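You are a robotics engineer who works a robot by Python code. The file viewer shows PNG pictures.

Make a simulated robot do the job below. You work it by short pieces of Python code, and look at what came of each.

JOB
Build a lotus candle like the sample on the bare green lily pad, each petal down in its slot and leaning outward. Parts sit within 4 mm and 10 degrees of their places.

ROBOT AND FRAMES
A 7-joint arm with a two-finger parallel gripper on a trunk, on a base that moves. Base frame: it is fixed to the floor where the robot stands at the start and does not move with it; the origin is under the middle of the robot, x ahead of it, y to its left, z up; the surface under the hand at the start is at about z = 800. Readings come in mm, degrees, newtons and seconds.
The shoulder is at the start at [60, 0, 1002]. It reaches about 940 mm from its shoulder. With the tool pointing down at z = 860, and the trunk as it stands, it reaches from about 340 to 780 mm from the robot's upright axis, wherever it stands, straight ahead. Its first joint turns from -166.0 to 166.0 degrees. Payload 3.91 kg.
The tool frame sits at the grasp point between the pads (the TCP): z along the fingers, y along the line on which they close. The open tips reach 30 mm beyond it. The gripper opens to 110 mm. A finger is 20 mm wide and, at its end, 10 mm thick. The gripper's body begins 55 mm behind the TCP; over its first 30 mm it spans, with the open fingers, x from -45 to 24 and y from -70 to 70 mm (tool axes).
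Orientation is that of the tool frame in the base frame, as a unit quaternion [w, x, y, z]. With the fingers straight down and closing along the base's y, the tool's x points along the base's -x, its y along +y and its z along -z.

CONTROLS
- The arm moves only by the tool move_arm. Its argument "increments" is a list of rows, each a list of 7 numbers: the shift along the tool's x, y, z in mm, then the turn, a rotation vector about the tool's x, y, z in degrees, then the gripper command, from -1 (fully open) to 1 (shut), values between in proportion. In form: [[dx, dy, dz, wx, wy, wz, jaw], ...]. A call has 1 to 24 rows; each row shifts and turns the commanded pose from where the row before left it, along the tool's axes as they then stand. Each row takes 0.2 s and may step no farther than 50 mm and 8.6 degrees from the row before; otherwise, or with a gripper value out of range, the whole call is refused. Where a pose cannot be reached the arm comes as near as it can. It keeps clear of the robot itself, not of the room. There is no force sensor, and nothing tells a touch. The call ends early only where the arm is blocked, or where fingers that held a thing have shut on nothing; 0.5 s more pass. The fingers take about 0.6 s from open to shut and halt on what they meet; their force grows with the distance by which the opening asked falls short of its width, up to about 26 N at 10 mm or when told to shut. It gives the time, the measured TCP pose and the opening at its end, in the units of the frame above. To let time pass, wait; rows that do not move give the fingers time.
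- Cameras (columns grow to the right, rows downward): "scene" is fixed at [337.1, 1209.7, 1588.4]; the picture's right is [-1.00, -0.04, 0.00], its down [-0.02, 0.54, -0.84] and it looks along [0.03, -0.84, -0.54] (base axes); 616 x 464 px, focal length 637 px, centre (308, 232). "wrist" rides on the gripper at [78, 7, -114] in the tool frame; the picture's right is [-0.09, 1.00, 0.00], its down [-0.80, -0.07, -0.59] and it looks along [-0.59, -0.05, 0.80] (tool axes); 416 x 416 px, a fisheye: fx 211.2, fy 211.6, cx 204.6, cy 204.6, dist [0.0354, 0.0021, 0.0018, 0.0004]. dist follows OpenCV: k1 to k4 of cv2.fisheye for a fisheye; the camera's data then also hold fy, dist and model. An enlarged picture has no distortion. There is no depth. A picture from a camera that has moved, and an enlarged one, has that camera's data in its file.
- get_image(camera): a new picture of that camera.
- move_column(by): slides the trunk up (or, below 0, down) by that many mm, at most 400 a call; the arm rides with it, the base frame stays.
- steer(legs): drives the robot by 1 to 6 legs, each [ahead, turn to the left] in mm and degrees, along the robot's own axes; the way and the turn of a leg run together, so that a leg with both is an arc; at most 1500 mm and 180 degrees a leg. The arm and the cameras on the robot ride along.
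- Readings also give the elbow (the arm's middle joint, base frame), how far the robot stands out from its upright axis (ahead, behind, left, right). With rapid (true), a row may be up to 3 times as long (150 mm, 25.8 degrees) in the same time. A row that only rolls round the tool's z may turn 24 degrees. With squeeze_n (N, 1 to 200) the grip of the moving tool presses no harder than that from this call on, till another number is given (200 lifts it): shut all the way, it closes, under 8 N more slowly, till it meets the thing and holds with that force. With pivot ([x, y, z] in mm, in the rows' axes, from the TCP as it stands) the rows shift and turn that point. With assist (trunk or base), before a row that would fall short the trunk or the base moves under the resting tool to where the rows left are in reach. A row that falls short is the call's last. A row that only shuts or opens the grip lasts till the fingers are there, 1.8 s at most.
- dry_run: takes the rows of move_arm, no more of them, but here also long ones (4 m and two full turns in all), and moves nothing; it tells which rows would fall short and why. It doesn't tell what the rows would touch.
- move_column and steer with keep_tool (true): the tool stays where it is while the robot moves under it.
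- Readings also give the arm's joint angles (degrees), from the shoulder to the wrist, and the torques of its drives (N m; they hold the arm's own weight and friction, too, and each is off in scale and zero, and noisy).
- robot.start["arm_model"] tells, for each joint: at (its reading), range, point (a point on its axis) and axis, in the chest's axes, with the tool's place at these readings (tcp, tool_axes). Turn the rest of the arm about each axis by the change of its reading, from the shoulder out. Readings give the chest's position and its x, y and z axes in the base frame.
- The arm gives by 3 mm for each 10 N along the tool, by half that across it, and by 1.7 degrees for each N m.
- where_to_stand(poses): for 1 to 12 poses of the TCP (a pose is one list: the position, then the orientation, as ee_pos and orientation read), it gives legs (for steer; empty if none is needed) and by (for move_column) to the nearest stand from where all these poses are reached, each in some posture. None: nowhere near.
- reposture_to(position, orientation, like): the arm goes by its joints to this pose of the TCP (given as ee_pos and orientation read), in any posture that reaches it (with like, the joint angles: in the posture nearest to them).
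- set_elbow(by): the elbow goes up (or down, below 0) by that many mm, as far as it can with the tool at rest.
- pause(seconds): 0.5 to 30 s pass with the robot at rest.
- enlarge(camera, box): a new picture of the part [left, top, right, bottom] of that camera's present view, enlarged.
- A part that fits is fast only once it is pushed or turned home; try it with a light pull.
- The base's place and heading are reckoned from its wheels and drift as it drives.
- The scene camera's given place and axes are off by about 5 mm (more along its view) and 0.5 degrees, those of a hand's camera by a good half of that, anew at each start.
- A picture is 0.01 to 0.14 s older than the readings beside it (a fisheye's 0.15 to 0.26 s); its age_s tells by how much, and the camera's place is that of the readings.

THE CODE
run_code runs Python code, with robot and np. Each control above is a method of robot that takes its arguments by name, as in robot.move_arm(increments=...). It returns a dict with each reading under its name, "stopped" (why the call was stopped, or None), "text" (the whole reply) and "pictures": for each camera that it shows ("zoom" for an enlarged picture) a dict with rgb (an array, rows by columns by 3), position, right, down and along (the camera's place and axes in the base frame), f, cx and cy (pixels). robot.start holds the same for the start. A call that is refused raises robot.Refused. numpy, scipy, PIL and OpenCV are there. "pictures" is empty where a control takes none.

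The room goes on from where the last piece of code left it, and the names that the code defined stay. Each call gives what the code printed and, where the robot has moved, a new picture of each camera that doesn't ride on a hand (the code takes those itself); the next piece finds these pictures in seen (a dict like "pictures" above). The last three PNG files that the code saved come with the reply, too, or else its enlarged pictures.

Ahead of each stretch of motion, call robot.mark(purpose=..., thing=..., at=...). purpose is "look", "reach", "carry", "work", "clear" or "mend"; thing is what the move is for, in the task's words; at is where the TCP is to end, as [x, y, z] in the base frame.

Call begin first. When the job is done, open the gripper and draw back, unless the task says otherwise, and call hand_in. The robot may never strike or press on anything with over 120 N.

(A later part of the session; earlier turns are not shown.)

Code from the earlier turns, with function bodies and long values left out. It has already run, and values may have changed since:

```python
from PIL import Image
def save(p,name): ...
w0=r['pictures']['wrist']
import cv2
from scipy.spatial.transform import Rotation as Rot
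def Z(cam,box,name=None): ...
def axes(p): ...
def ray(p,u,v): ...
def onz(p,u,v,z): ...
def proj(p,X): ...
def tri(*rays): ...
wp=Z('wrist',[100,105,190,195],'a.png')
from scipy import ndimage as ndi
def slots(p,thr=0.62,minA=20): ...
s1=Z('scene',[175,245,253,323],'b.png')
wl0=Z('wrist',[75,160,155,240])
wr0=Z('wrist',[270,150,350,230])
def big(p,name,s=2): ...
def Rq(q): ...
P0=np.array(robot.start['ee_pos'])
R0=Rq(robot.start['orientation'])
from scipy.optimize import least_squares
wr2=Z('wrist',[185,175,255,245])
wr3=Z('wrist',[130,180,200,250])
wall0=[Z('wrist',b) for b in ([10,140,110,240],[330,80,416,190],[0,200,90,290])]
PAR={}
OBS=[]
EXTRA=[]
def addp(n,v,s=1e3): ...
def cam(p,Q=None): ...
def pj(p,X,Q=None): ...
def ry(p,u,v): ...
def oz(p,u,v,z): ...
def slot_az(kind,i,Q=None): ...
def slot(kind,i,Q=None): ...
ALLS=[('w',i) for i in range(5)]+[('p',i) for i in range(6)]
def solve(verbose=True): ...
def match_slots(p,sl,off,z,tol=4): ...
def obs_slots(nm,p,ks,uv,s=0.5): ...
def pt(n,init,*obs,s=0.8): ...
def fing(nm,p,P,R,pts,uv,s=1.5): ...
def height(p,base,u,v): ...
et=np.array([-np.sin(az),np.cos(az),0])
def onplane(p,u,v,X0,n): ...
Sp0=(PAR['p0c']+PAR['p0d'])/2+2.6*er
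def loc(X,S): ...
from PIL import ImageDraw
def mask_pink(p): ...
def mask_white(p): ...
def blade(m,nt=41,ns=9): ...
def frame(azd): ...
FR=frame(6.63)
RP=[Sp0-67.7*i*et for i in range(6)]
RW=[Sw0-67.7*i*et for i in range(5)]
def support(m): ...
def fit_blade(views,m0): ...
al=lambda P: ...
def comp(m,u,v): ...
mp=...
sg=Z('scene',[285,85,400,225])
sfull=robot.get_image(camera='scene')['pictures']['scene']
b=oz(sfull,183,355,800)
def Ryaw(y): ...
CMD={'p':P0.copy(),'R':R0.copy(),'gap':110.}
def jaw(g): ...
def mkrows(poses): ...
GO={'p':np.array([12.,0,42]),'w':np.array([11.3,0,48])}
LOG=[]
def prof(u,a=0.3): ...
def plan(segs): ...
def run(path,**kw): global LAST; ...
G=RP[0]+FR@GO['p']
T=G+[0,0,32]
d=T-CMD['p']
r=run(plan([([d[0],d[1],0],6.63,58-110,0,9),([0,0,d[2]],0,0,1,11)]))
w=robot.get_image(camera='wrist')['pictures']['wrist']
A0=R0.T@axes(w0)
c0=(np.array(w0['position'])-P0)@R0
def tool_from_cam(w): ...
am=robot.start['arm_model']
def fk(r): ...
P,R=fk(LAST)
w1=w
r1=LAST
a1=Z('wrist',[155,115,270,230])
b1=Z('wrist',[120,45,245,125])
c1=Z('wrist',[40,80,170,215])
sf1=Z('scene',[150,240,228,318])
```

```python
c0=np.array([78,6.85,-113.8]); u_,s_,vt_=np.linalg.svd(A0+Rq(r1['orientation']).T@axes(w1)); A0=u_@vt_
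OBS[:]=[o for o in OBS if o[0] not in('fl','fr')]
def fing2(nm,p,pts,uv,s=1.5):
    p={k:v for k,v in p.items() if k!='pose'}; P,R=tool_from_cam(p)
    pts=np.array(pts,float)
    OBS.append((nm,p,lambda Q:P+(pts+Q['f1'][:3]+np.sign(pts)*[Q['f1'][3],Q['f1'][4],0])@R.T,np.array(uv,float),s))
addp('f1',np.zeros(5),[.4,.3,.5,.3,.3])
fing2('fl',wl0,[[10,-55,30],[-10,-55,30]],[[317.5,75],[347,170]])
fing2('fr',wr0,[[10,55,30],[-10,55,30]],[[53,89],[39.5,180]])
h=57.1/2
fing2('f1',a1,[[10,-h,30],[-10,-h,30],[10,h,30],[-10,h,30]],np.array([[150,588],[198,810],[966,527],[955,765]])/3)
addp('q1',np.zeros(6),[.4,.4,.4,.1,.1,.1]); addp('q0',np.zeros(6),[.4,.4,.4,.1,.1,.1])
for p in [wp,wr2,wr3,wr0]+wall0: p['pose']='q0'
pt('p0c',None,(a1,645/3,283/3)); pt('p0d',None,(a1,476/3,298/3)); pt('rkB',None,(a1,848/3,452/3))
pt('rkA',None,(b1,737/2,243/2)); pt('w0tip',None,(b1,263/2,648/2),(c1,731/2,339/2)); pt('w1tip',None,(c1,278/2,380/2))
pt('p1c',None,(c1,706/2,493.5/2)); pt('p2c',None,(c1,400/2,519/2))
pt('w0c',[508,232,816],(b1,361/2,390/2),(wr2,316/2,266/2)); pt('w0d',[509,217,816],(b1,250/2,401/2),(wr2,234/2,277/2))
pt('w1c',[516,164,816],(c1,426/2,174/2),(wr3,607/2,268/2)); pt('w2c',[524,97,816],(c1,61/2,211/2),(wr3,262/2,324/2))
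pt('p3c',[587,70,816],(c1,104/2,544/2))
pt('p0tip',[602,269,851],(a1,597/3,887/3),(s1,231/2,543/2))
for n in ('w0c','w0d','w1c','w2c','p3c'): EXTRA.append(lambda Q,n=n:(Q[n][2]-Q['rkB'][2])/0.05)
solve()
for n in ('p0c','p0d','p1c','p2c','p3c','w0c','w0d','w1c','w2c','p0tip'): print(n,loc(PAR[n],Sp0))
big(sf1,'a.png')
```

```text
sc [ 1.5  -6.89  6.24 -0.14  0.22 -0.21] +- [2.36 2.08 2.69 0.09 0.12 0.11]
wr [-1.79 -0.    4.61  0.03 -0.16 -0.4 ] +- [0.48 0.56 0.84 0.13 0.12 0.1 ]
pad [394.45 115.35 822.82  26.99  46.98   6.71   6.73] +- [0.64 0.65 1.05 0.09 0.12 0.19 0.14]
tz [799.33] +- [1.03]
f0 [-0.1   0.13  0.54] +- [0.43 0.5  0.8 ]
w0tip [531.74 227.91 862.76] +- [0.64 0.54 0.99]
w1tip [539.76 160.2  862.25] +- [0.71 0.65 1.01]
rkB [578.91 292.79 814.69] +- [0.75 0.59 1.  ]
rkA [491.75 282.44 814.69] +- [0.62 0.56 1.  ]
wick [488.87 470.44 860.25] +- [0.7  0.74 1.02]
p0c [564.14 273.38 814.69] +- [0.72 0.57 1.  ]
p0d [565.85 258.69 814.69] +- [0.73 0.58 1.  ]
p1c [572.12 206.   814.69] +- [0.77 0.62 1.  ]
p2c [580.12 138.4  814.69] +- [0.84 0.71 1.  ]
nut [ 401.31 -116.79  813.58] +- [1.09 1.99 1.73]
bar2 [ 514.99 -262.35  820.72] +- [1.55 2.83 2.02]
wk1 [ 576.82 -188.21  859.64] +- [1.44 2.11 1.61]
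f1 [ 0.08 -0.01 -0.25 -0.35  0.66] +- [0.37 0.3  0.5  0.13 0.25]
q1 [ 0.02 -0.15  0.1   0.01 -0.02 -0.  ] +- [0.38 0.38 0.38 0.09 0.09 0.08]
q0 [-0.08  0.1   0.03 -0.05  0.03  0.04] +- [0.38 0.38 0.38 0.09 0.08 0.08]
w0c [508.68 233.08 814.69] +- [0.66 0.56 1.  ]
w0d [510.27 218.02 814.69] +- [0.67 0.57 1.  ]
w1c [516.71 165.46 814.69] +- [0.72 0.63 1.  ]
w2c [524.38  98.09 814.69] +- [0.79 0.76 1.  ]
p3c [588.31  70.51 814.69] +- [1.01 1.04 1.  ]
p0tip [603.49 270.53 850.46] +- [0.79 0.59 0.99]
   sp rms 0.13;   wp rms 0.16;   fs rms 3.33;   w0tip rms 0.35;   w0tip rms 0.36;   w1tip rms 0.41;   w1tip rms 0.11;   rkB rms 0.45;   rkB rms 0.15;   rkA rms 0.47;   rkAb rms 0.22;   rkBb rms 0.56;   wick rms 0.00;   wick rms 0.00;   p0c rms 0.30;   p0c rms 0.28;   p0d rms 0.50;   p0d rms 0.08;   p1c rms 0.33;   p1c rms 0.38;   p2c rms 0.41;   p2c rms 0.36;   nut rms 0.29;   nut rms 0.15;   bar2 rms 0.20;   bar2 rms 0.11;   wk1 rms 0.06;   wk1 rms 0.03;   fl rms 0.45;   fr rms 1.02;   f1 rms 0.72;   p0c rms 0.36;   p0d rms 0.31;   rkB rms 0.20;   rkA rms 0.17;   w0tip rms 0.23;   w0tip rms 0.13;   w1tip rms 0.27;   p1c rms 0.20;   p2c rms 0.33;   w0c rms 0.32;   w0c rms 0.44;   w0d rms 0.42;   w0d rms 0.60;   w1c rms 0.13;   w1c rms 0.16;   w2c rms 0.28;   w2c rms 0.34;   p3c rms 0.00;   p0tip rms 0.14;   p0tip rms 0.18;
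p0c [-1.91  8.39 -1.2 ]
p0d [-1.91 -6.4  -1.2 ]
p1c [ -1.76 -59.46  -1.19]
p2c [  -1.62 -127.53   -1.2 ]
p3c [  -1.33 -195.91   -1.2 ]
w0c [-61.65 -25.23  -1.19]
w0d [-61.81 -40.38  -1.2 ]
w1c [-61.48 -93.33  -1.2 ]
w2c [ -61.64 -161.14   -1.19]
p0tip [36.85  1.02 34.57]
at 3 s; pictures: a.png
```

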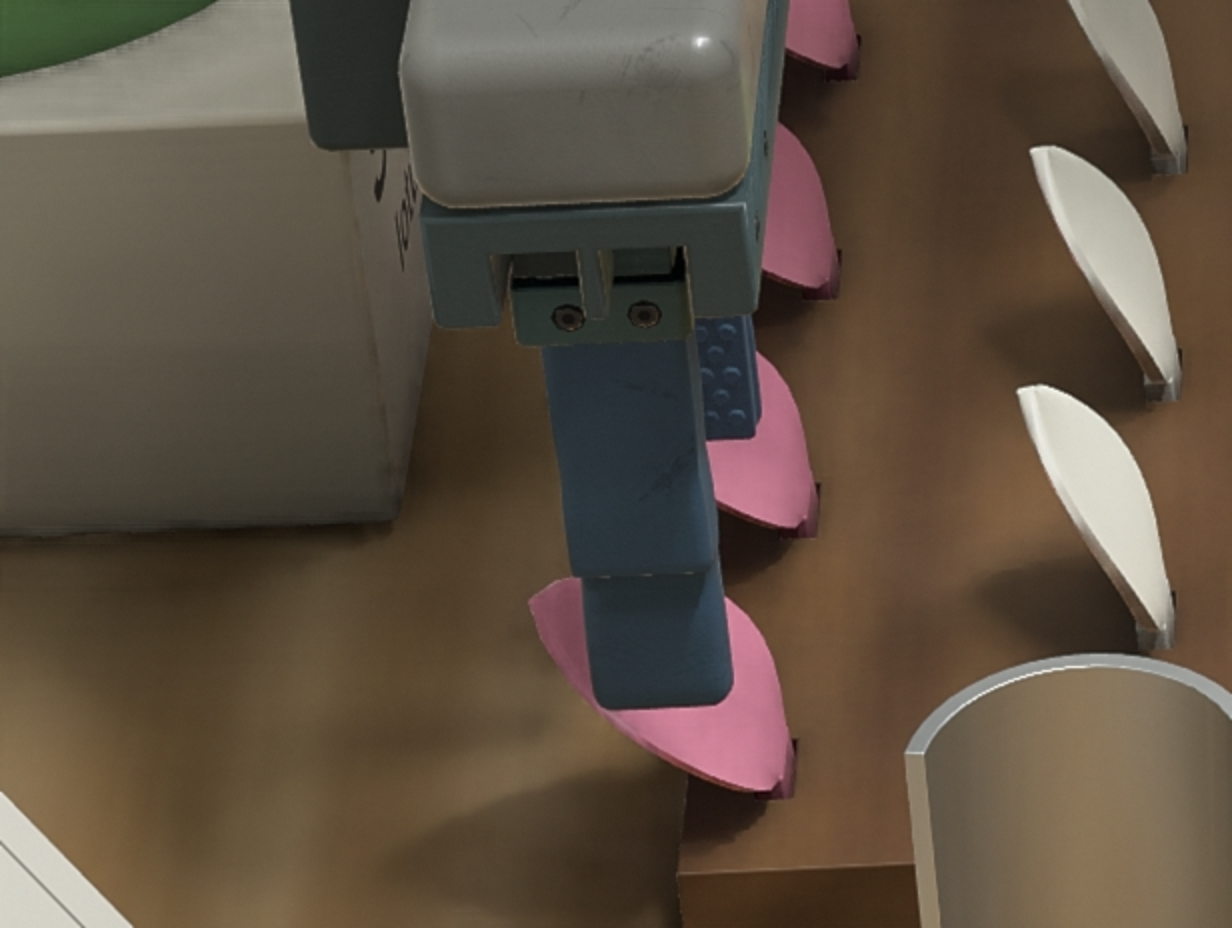

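```python
AZ=6.75; FR=frame(AZ); er,et=FR[:,0],FR[:,1]
Sp0=(PAR['p0c']+PAR['p0d'])/2+2.7*er; Sw0=(PAR['w0c']+PAR['w0d'])/2+2.7*er
RP=[Sp0-68*i*et for i in range(6)]; RW=[Sw0-68*i*et for i in range(5)]; zr=Sp0[2]
GO={'p':np.array([12.,0,42]),'w':np.array([11.3,0,48])}
G=RP[0]+FR@GO['p']; Pe=tool_from_cam(w1)[0]+PAR['q1'][:3]; d=G-Pe; print(d)
robot.mark(purpose='reach',thing='pink petal',at=G.tolist())
r=run(plan([([d[0],d[1],0],AZ-CMD['yaw'],0,0,2),([0,0,d[2]],0,0,0,4)]))
a2=Z('wrist',[155,115,270,230]); big(a2,'a.png',2)
r=run([(CMD['p'],CMD['yaw'],0)],squeeze_n=12)
a3=Z('wrist',[155,115,270,230]); big(a3,'b.png',2)
sf2=Z('scene',[150,250,228,328],'c.png')
print(tool_from_cam(a2)[0]-G,tool_from_cam(a3)[0]-G)
```

```text
[  0.63   0.85 -32.34]
cmd [579.56 267.51 857.55] 6.8 err [-0.66 -0.51 -0.65] [-0.24  0.22 -0.21] gap 57.1 t 4.0
cmd [579.56 267.51 857.55] 6.8 err [-0.56 -0.31 -0.15] [ 0.09  0.35 -0.21] gap 44.2 t 5.4
[ 1.   -0.54 -0.19] [ 0.46 -0.63  0.86]
at 5 s; pictures: scene, a.png, b.png, c.png
```

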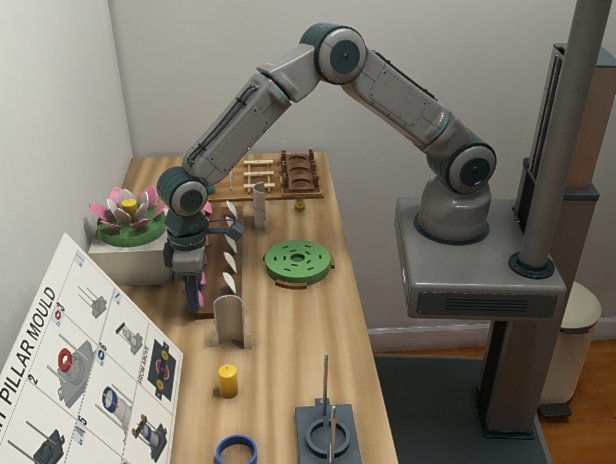

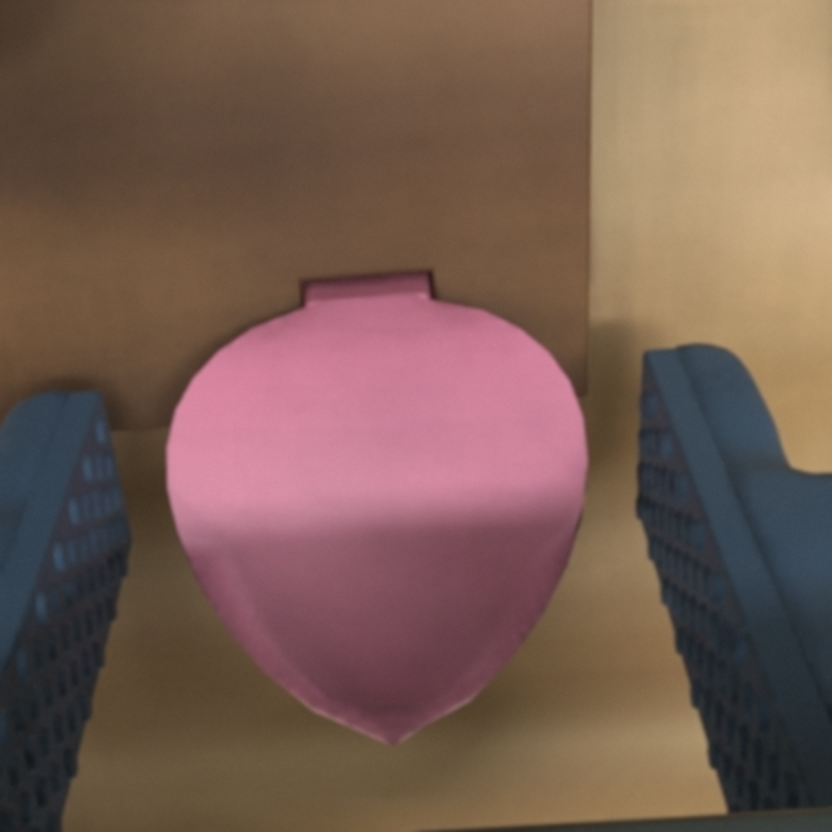

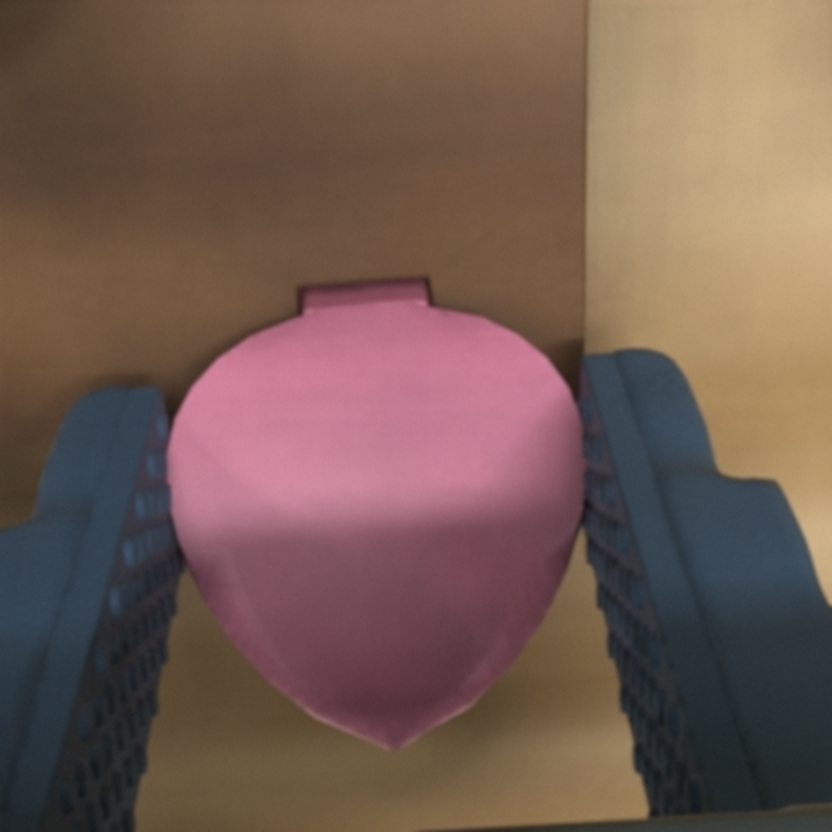

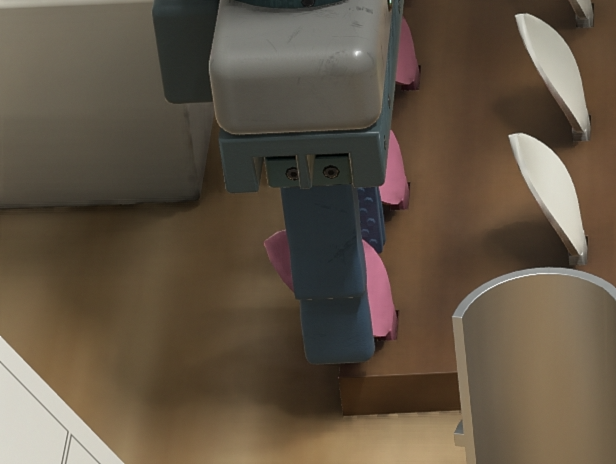

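```python
k=('p',0); a=slot_az(*k); T=slot(*k)+frame(a)@GO['p']
robot.mark(purpose='carry',thing='pink petal',at=T.tolist())
H=T+[0,0,22]; d=H-CMD['p']
r=run(plan([([0,0,78],0,0,0,6),([d[0],d[1],0],a-CMD['yaw'],0,3.5,12),([0,0,d[2]-78],0,0,10,15)]))
w2=robot.get_image(camera='wrist')['pictures']['wrist']
a4=Z('wrist',[165,110,255,200]); big(a4,'a.png',3)
b4=Z('wrist',[115,20,295,200]); big(b4,'b.png',2)
sf3=Z('scene',[245,215,323,293]); big(sf3,'c.png',2)
a5=Z('wrist',[155,115,270,230])
```

```text
cmd [453.02 122.26 886.82] 6.7 err [-2.42 -0.96 -0.12] [-0.11 -0.01 -0.07] gap 44.2 t 8.8
at 9 s; pictures: scene, a.png, b.png, c.png
```

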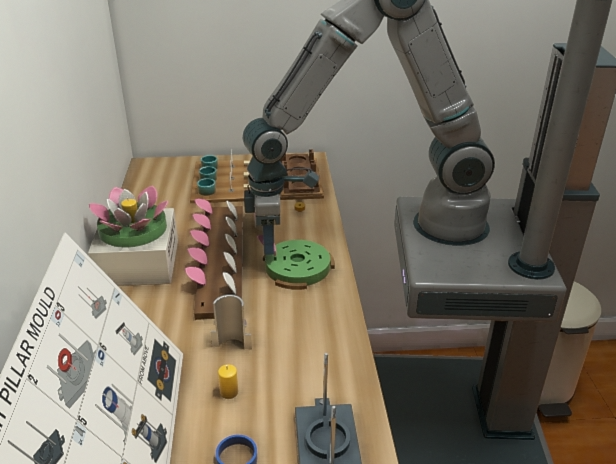

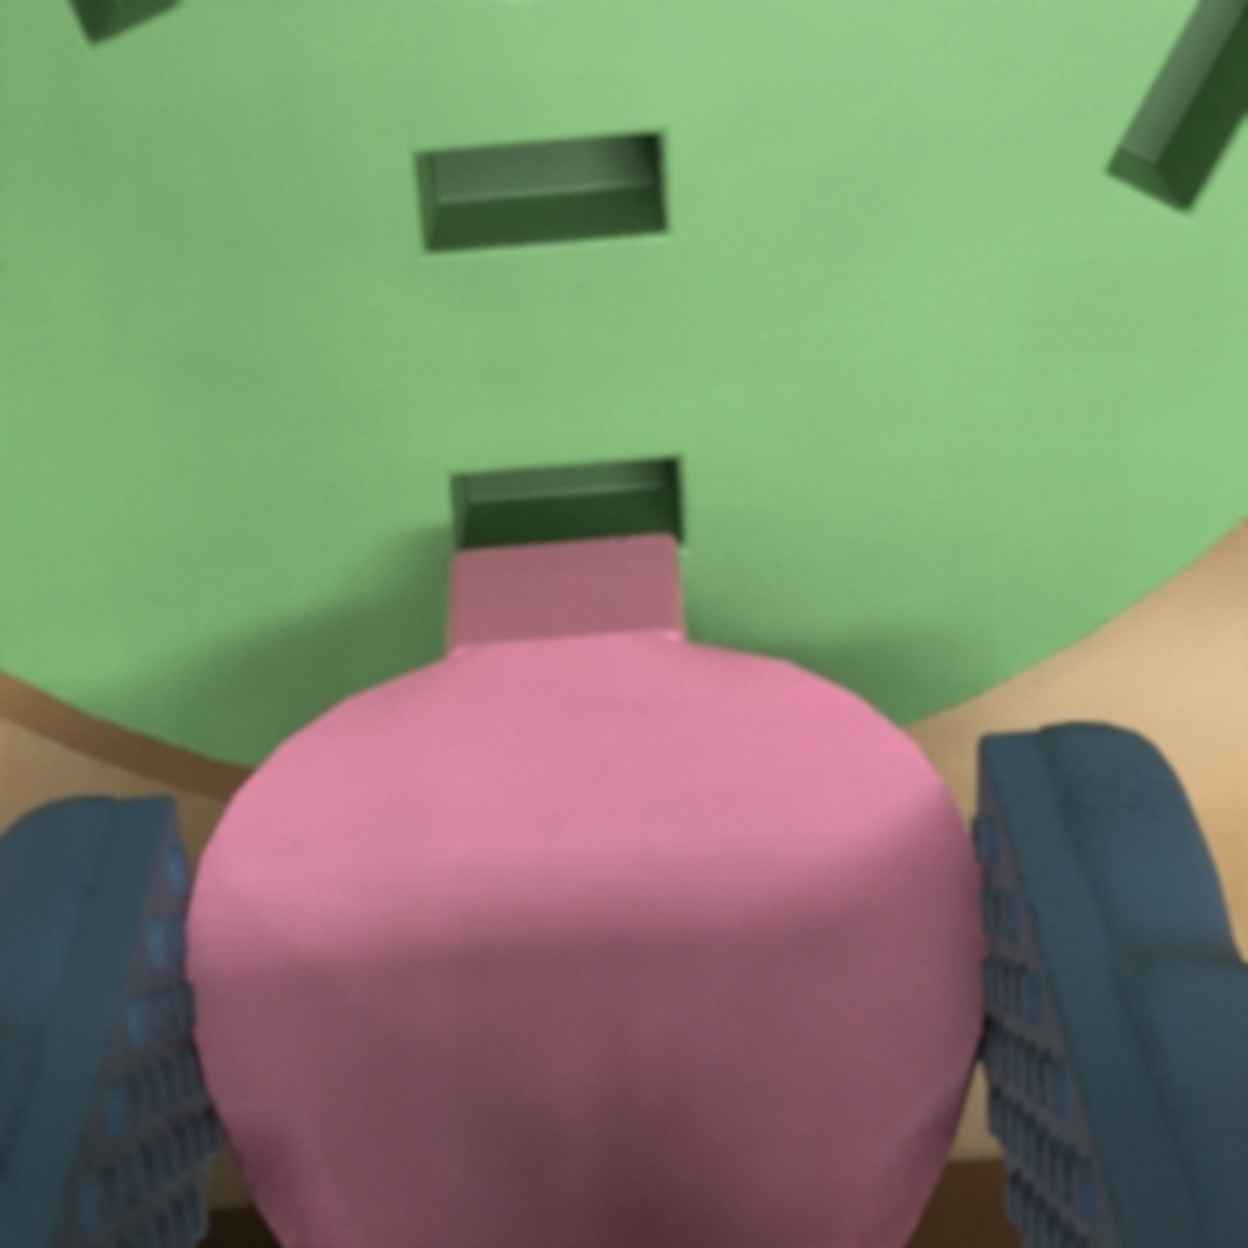

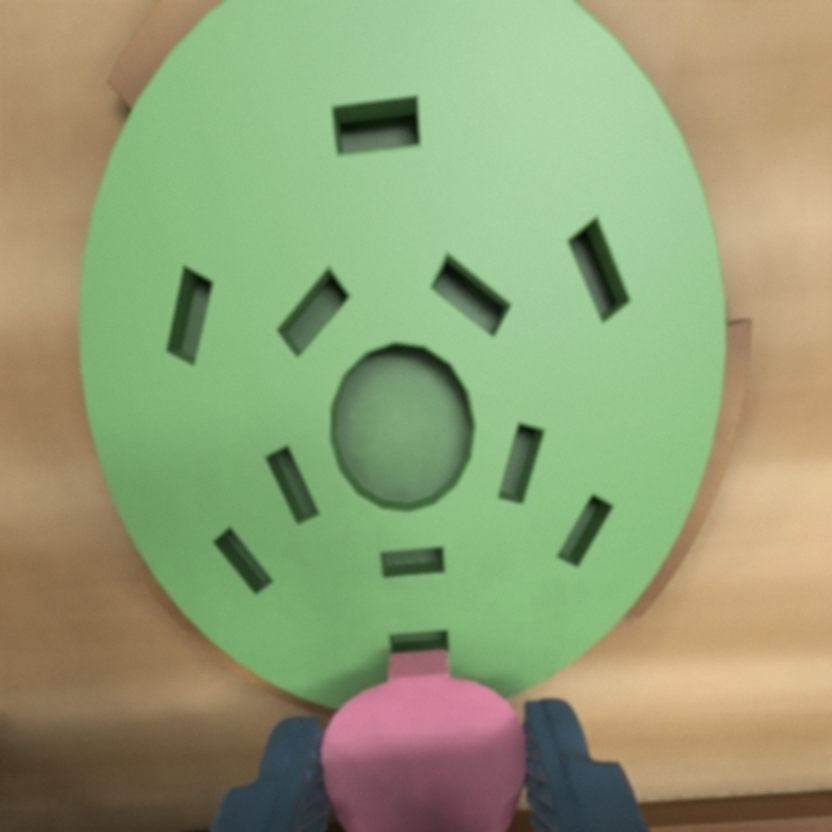

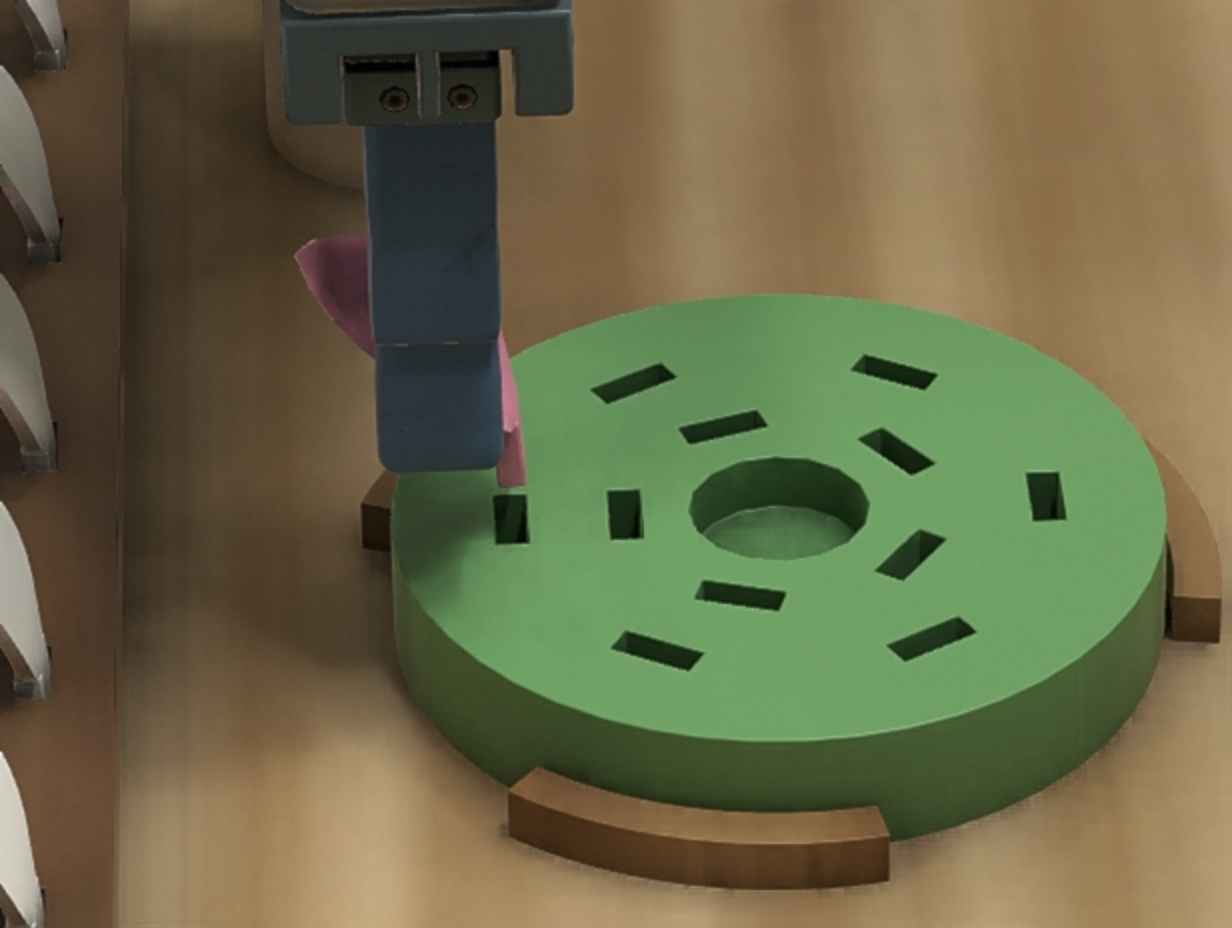

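```python
SL=np.array([2.75,7.5])
def samp(p,uv,ch=None):
    if '_f' not in p: p['_f']=ndi.gaussian_filter(p['rgb'].astype(float),(.5,.5,0))
    return np.stack([ndi.map_coordinates(p['_f'][...,c],[uv[...,1]-.5,uv[...,0]-.5],order=1,cval=0) for c in range(3)],-1)
def isgreen(c): return (c[...,1]>c[...,0]*1.1)&(c[...,1]>c[...,2]*1.1)
def slot_edges(p,rng):
    out=[]; s=np.linspace(rng,-rng,81); H,W=p['rgb'].shape[:2]
    for k in ALLS:
        F=frame(slot_az(*k)); S=slot(*k)
        for ax,sg in ((0,1),(0,-1),(1,1),(1,-1)):
            for t in (np.linspace(-6,6,7) if ax==0 else np.linspace(-1.5,1.5,3)):
                l=np.zeros(3); l[ax]=sg*SL[ax]; l[1-ax]=t; X=S+F@l; n=F[:,ax]*sg
                uv=pj(p,X+s[:,None]*n)
                if uv.min()<2 or uv[:,0].max()>W-2 or uv[:,1].max()>H-2: continue
                c=samp(p,uv); g=c[:,1]
                if not isgreen(c).all(): continue
                o=g[:6].mean(); j=np.nonzero(g<.82*o)[0]
                if len(j)==0 or j[0]<8 or j[0]>70: continue
                j=j[0]; pxs=np.linalg.norm(uv[1]-uv[0]); w=max(2,int(2.2/pxs))
                lo=g[j:j+w+1].min(); hi=g[max(0,j-w):j].max(); mid=(lo+hi)/2
                if lo>.75*o: continue
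                j0=max(0,j-w); jj=j0+np.nonzero(g[j0:]<mid)[0][0]; f=(g[jj-1]-mid)/(g[jj-1]-g[jj])
                out.append((k,ax,sg,uv[jj-1]+f*(uv[jj]-uv[jj-1])))
    return out
NQ=[10]
def localize(pics,verbose=True,freeSL=False):
    NQ[0]+=1; key='z%d'%NQ[0]; LOCP[key]=np.zeros(6)
    for p in pics: p['pose']=key
    for rng in (2.6,1.8,1.5):
        E=[(p,slot_edges(p,rng)) for p in pics]; D=[]
        for p,e in E:
            if e: D.append((p,np.array([x[3] for x in e]),np.array([slot(*x[0]) for x in e]),np.array([frame(slot_az(*x[0]))[:,x[1]]*x[2] for x in e]),np.array([SL[x[1]] for x in e])))
        def res(x):
            LOCP[key]=x[:6]; r=[x[:6]/np.array([1,1,1,.15,.15,.15]),x[6:]/.3]
            for i,(p,uv,S,N,h) in enumerate(D):
                o,A=cam(p); d=np.c_[(uv[:,0]-p['cx'])/p['f'],(uv[:,1]-p['cy'])/p['f'],np.ones(len(uv))]@A.T
                X=o+d*((PAR['pad'][2]-o[2])/d[:,2])[:,None]; r.append((((X-S)*N).sum(1)-h-x[6+i])/.12)
            return np.concatenate(r)
        S=least_squares(res,np.r_[LOCP[key],np.zeros(len(D))],loss='cauchy' if rng<2 else 'soft_l1',f_scale=1); f=res(S.x)
    if verbose: print('loc',S.x,'n',[len(d[1]) for d in D],'med %.3f'%(np.median(abs(f[6+len(D):]))*.12))
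LOCP={}
def cam(p,Q=None):
    Q=Q or PAR
    if '_A' not in p: p['_A']=axes(p)
    A=p['_A']; o=np.array(p['position'],float)
    e=Q['sc'] if o[1]>1000 else Q['wr']
    o=o+A@e[:3]; A=A@Rot.from_rotvec(np.radians(e[3:])).as_matrix()
    k=p.get('pose'); e=Q[k] if k in Q else LOCP.get(k)
    if e is not None: o=o+e[:3]; A=Rot.from_rotvec(np.radians(e[3:])).as_matrix()@A
    return o,A
def tool(p):
    o,A=cam(p); e=PAR['wr']; A=A@Rot.from_rotvec(np.radians(e[3:])).as_matrix().T; o=o-A@e[:3]; R=A@A0.T
    return o-R@c0,R
localize([a4,b4,a5])
P,R=tool(a4); print('tool-cmd',P-CMD['p'],np.degrees(Rot.from_matrix(R@CMD['R'].T).as_rotvec()))
S=slot('p',0); F=frame(slot_az('p',0))
X,e=tri(ry(a4,677/3,533/3),ry(sf3,525/2,485/2)); print('tab corner',(X-S)@F,e,'tool',(X-P)@R)
Xl=oz(a4,453/3,550/3,X[2]); print('left',(Xl-S)@F,(Xl-P)@R)
X2,e=tri(ry(a4,686/3,634/3),ry(sf3,519/2,427/2)); print('tab top',(X2-S)@F,e)
print('outer corner',(oz(sf3,501/2,487/2,X[2])-S)@F)
print('slot depth',(onplane(a4,545/3,194/3,slot('w',0)+2.75*F[:,0],F[:,0])-S)@F)
Image.fromarray(np.hstack([a3['rgb'],a5['rgb']])).resize((1664,832),Image.BICUBIC).save('a.png')
Image.fromarray(sf3['rgb'][195:285,220:310]).resize((900,900),Image.BICUBIC).save('b.png')
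```

```text
loc [ 0.08  0.86  1.1  -0.24 -0.1   0.16  0.24  0.17  0.21] n [45, 211, 52] med 0.065
tool-cmd [-0.07  0.35  0.  ] [-0.27  0.05 -0.03]
tab corner [-2.41  6.9  11.98] [0.01, 0.01] tool [14.31  6.77 52.01]
left [-2.43 -6.99 11.98] [14.33 -7.11 52.08]
tab top [-1.37  7.07 24.52] [0.31, 0.31]
outer corner [ 1.75  7.21 11.98]
slot depth [-17.24  -0.27 -10.77]
at 9 s; pictures: a.png, b.png
```

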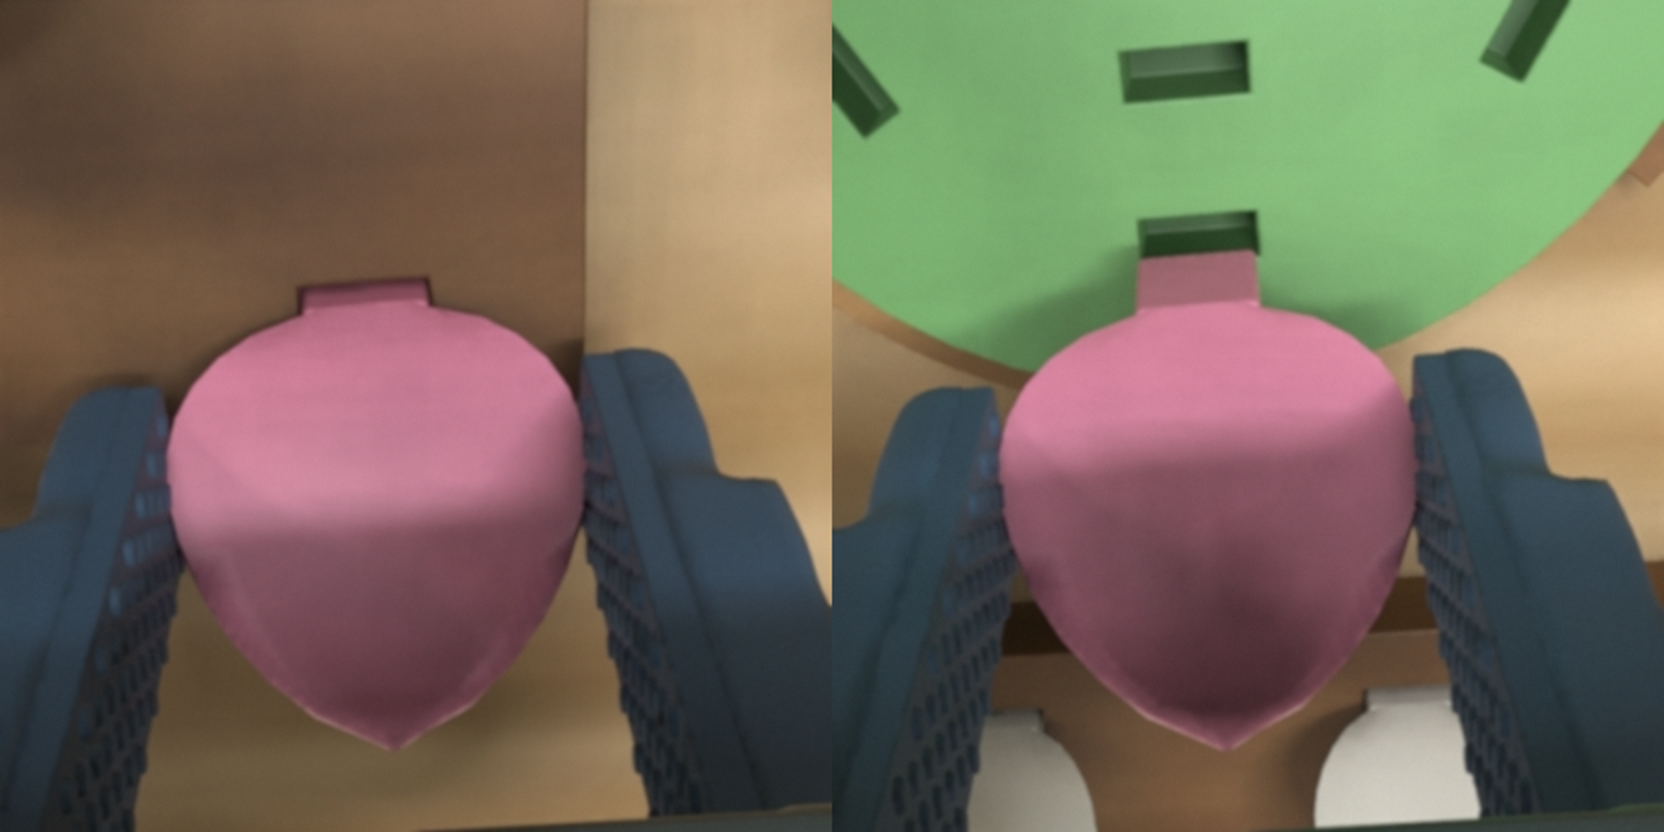

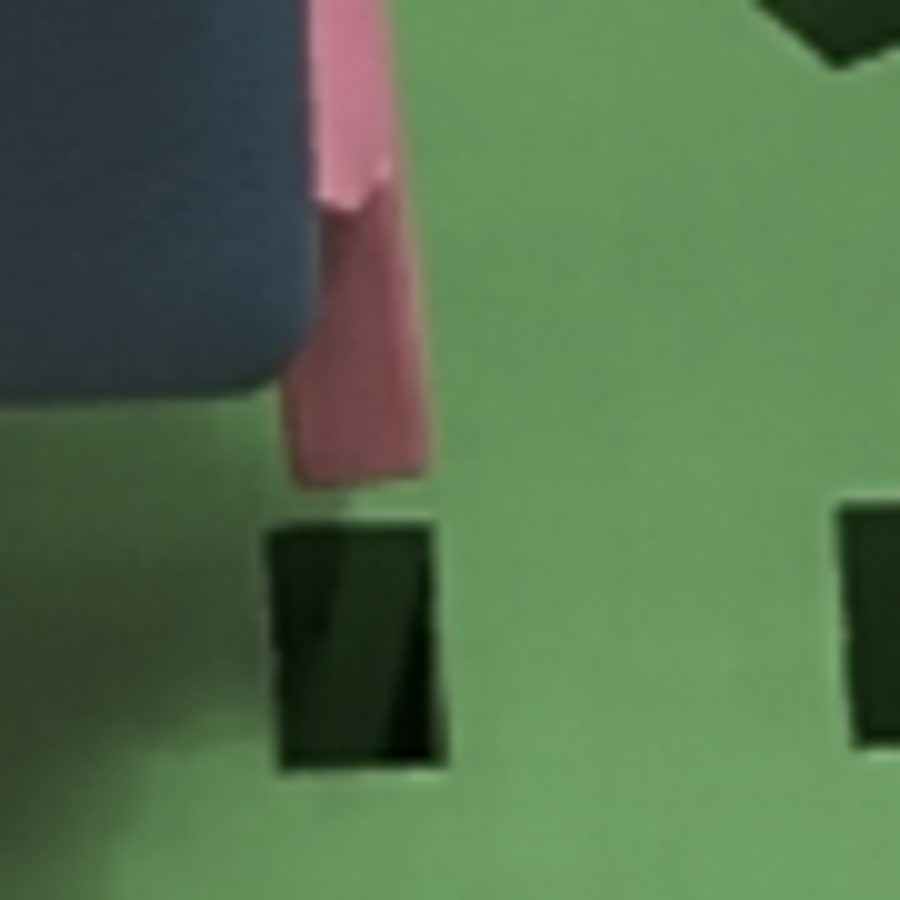

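```python
robot.mark(purpose='carry',thing='pink petal',at=T.tolist())
r=run(plan([(F@[0.3,0,-10.3],0,0,0,3)]))
def look():
    a=Z('wrist',[165,110,255,200]); b=Z('wrist',[105,10,305,190]); localize([a,b])
    P,R=tool(a); print('tool-cmd',P-CMD['p'],np.degrees(Rot.from_matrix(R@CMD['R'].T).as_rotvec())); return a,b,P,R
a,b,P,R=look(); big(a,'a.png',2)
for c in ([14.35,6.8,52.05],[14.35,-7.1,52.05]): print((P+R@c-S)@F)
sf4=Z('scene',[245,215,323,293]); Image.fromarray(sf4['rgb'][195:285,220:310]).resize((720,720),Image.BICUBIC).save('b.png')
```

```text
cmd [453.32 122.29 876.52] 6.7 err [-1.32  0.81 -0.52] [-0.12  0.11 -0.19] gap 44.2 t 9.7
loc [ 0.54  0.23  1.22 -0.21 -0.03  0.12  0.22  0.16] n [31, 200] med 0.071
tool-cmd [-0.14  0.76  0.5 ] [-0.34  0.07 -0.1 ]
[-2.19  7.29  2.13]
[-2.21 -6.61  2.22]
at 10 s; pictures: scene, a.png, b.png
```

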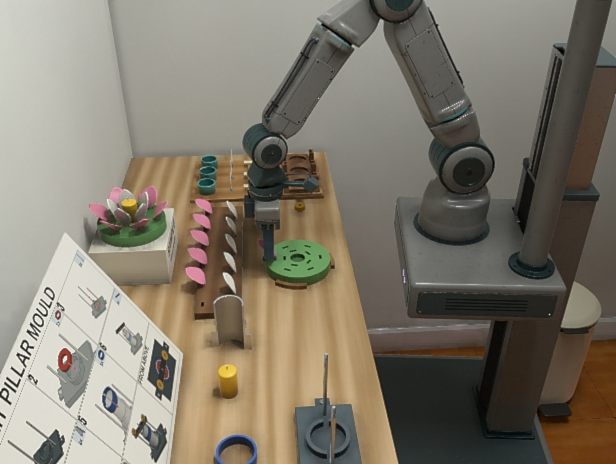

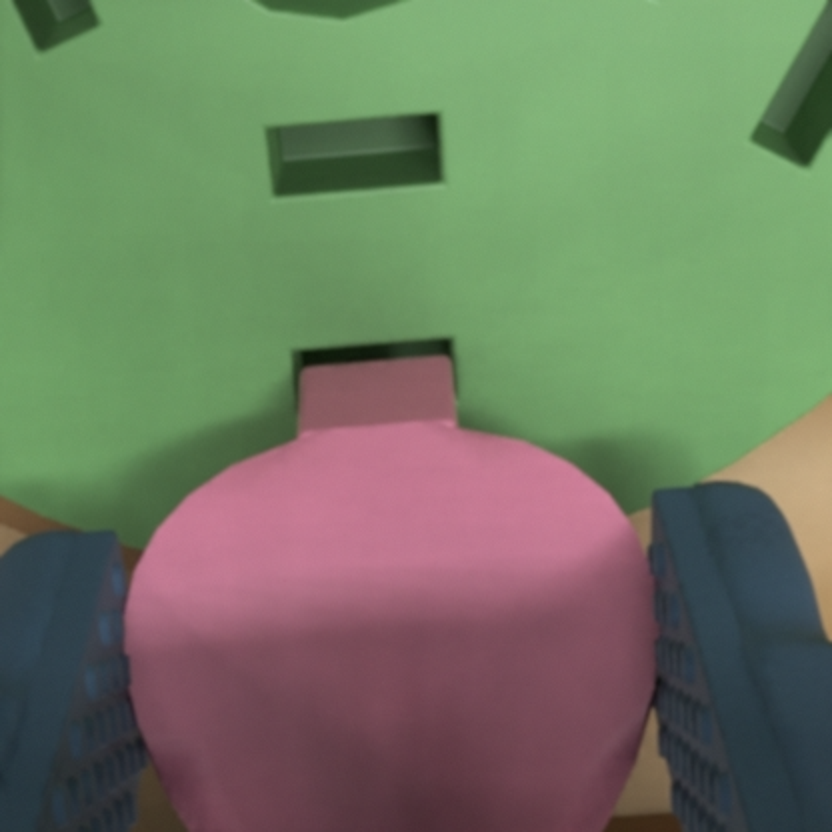

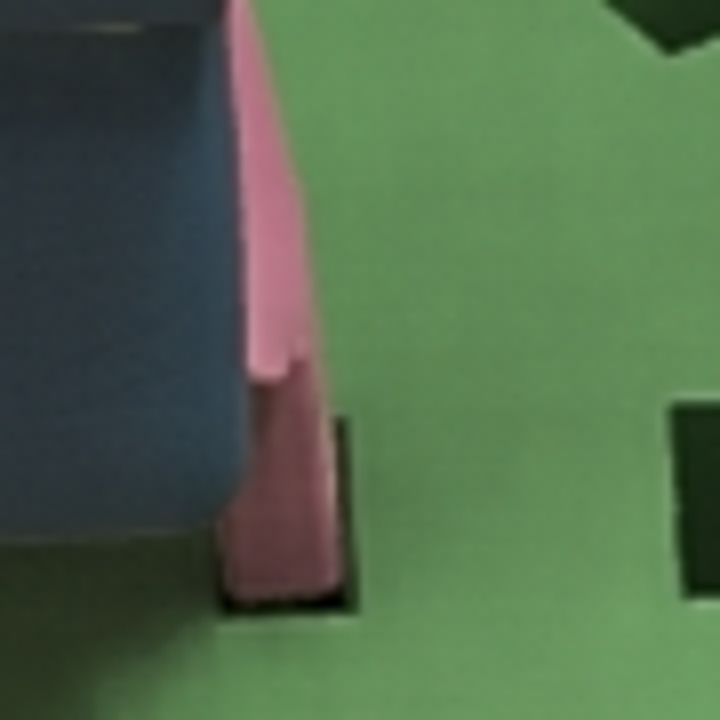

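```python
robot.mark(purpose='carry',thing='pink petal',at=T.tolist())
r=run(plan([(F@[0,-.3,0],0,0,0,1),([0,0,-12.3],0,0,0,4),(F@[-.3,0,0],0,0,2,4)]))
a6,b,P,R=look(); big(a6,'a.png',2)
for c in ([14.35,6.8,52.05],[14.35,-7.1,52.05]): print((P+R@c-S)@F)
sf4=Z('scene',[245,215,323,293],'b.png')
a7=Z('wrist',[155,115,270,230])
def tip(p,mk):
    m=comp(mk(p),190,200); yy,xx=np.nonzero(m); return xx[yy>=yy.max()-2].mean(),yy.max(),m.sum()
def mask_pink(p):
    im=p['rgb'].astype(float); return (im[...,2]>im[...,1]*1.0)&(im[...,0]>im[...,1]*1.2)&(im[...,0]>40)
print(tip(a3,mask_pink),tip(a5,mask_pink),tip(a7,mask_pink))
```

```text
cmd [453.06 121.96 864.22] 6.7 err [ 0.34  1.54 -0.72] [-0.24  0.1  -0.07] gap 44.2 t 10.8
loc [-0.27  1.04  1.73 -0.16 -0.03  0.02  0.21  0.17] n [29, 200] med 0.068
tool-cmd [0.19 1.2  0.63] [-0.38  0.12 -0.11]
[ -2.16   7.37 -10.02]
[-2.18 -6.53 -9.93]
(np.float64(195.76923076923077), np.int64(373), np.int64(35960)) (np.float64(196.05), np.int64(374), np.int64(36449)) (np.float64(196.2608695652174), np.int64(374), np.int64(35768))
at 11 s; pictures: scene, a.png, b.png
```

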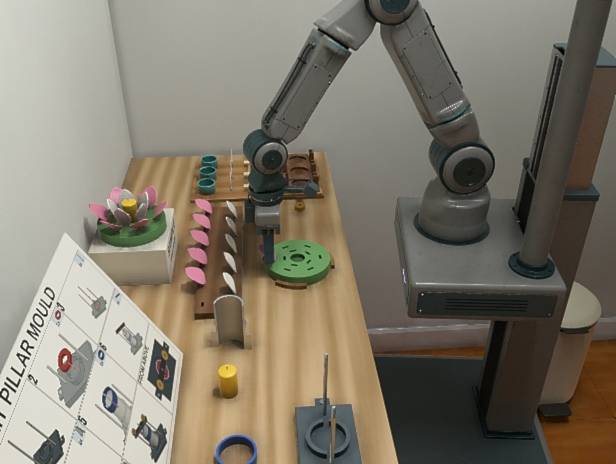

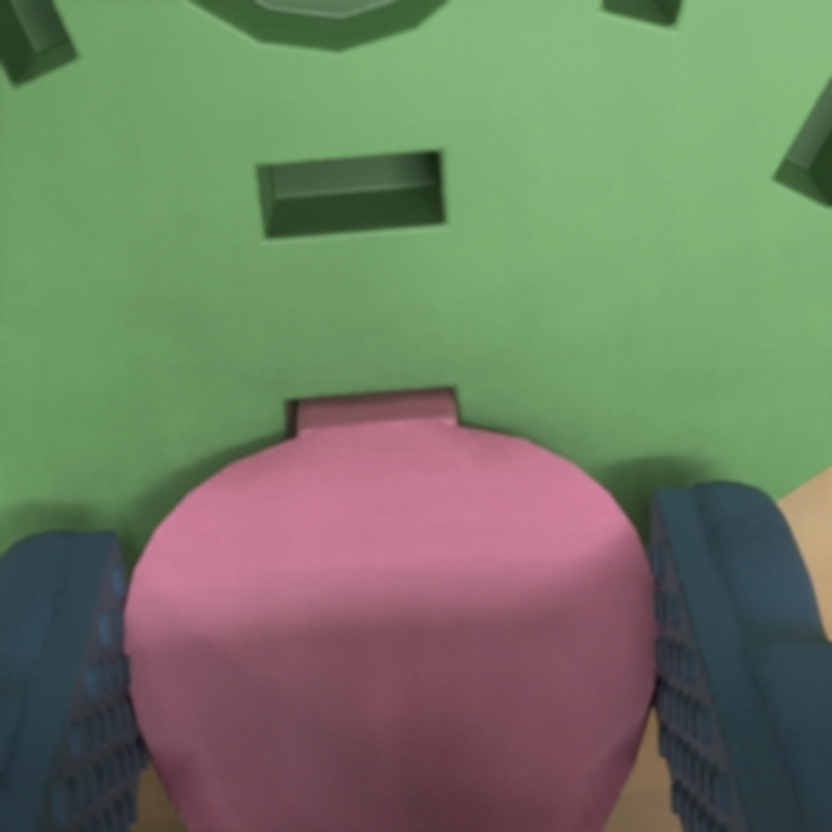

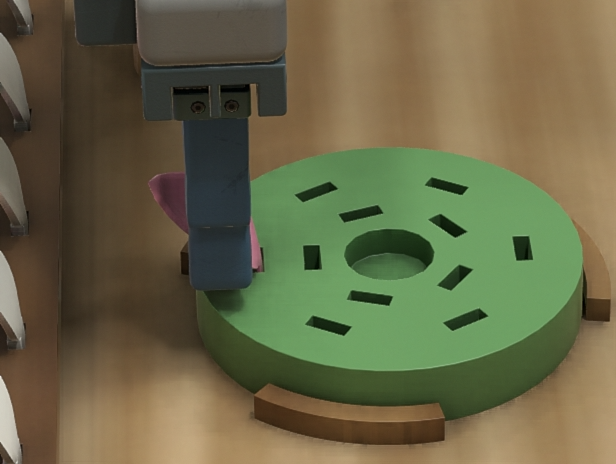

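```python
def rows_for(dist,dyaw,v=32.,w=8.3):
    n=max(dist/v,abs(dyaw)/w); return max(n+2.5,5)
def release_and_reach(G,gopen,gpre,thing,nthing,ztrav,yaw=None):
    yaw=AZ if yaw is None else yaw
    up=ztrav-CMD['p'][2]
    robot.mark(purpose='clear',thing=thing,at=(CMD['p']+[0,0,up]).tolist())
    run([(CMD['p'],CMD['yaw'],gopen)])
    d=G-CMD['p']; dy=yaw-CMD['yaw']; n=rows_for(np.linalg.norm(d[:2]),dy)
    t0=3.0; t1=t0+n
    robot.mark(purpose='reach',thing=nthing,at=G.tolist())
    return run(plan([([0,0,up],0,0,0,4.5),([d[0],d[1],0],dy,0,t0,t1),([0,0,0],0,gpre-gopen,4,5),([0,0,d[2]-up],0,0,t1-1.5,np.ceil(t1+3))]))
BOX=[155,115,270,230]
def edge_search(p,uv,N,rng):
    s=np.arange(-rng,rng+.01,.25); c=samp(p,uv[:,None]+s[None,:,None]*N[:,None]); g=np.linalg.norm(np.gradient(c,axis=1),axis=2)
    g=ndi.gaussian_filter1d(g,2,axis=1); j=g.argmax(1); wt=np.clip(g-.6*g.max(1,keepdims=True),0,None)*(abs(np.arange(len(s))[None]-j[:,None])<12)
    return uv+((wt*s).sum(1)/(wt.sum(1)+1e-9))[:,None]*N
def contour(m):
    c=max(cv2.findContours(m.astype('uint8'),cv2.RETR_EXTERNAL,cv2.CHAIN_APPROX_NONE)[0],key=len)[:,0]+.5
    c=ndi.gaussian_filter1d(c,2.5,axis=0,mode='wrap'); t=np.roll(c,-1,0)-np.roll(c,1,0); t/=np.linalg.norm(t,axis=1)[:,None]
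    return c[::4],np.c_[t[:,1],-t[:,0]][::4]
def pjt(p,X): P,R=tool(p); return pj(p,P+np.atleast_2d(X)@R.T)
def ryt(p,u,v): P,R=tool(p); o,d=ry(p,u,v); return (o-P)@R,d@R
def make_ref(p,mk,m,tab):
    # tab: middle of the tab's inner bottom edge, tool axes
    M=comp(mk(p),190,220); uv,N=contour(M); uv=edge_search(p,uv,N,3)
    B=blade(m,161).mean(0)[:,[0,-1]].reshape(-1,3); Bt=B*[-1,1,-1]+(tab-[2.7,0,10]); ub=pjt(p,Bt); X=[];ist=[]
    for q in uv:
        o,d=ryt(p,*q); n=np.array([1,0,-.085]); Y=o+d*((tab-o)@n)/(d@n)
        t=abs(Y[1]-tab[1])<7.8 and Y[2]>tab[2]-12
        if not t: j=np.argmin(((ub-q)**2).sum(1)); Y=o+d*((Bt[j]-o)@d)
        X.append(Y); ist.append(t)
    yy,xx=np.nonzero(M)
    return dict(X=np.array(X),N=N,ist=np.array(ist),tab=np.array(tab),mk=mk,c=np.array([xx.mean(),yy.mean()]))
def inhand(p,ref,usetab=True,rot=.4,show=None):
    sel=np.ones(len(ref['X']),bool) if usetab else ~ref['ist']; X=ref['X'][sel];N=ref['N'][sel]; C=np.array([2,0,24.])
    tf=lambda x,X:(X-C)@Rot.from_rotvec(np.radians(x[3:6])).as_matrix().T+C+x[:3]
    x=np.zeros(6)
    for rng in (14,7,3,3):
        uv=edge_search(p,pjt(p,tf(x,X)),N,rng)
        res=lambda x:np.r_[x/np.array([2,2,1.5,rot,rot,rot]),((pjt(p,tf(x,X))-uv)*N).sum(1)/.8]
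        S=least_squares(res,x,loss='soft_l1' if rng>5 else 'cauchy'); x=S.x
    print('inhand',x,'med px %.2f'%(np.median(abs(S.fun[6:]))*.8))
    if show:
        im=Image.fromarray(p['rgb']).resize((832,832),Image.BICUBIC); dr=ImageDraw.Draw(im)
        for u,v in pjt(p,tf(x,X))*2: dr.ellipse([u-1,v-1,u+1,v+1],fill=(255,0,0))
        im.save(show)
    return x,tf(x,ref['tab'][None])[0]
REF={'p':make_ref(a5,mask_pink,mp,np.array([14.35,-.15,52.05]))}
for p in (a2,a3,a7): inhand(p,REF['p'],False)
G=RP[1]+FR@GO['p']+0.6*et
r=release_and_reach(G,52,57,'pink petal','pink petal',910)
g1=Z('wrist',BOX); x,_=inhand(g1,REF['p'],False,show='a.png')
Z('scene',[245,215,323,293],'b.png');
```

```text
inhand [ 0.92  0.09  0.07 -0.25 -0.87  0.17] med px 0.17
inhand [ 0.05 -0.01  0.05  0.08 -0.21 -0.  ] med px 0.16
inhand [ 0.12 -0.   -0.05  0.07  0.23 -0.03] med px 0.13
cmd [453.06 121.96 864.22] 6.7 err [-1.56  0.24 -1.42] [-0.24  0.1  -0.07] gap 52.1 t 11.5
cmd [587.51 200.83 856.69] 6.8 err [-1.51  1.37 -0.39] [-0.24  0.1  -0.1 ] gap 56.9 t 14.6
inhand [ 0.2  -1.76  1.27 -0.06 -0.59  0.26] med px 0.17
at 15 s; pictures: scene, a.png, b.png
```

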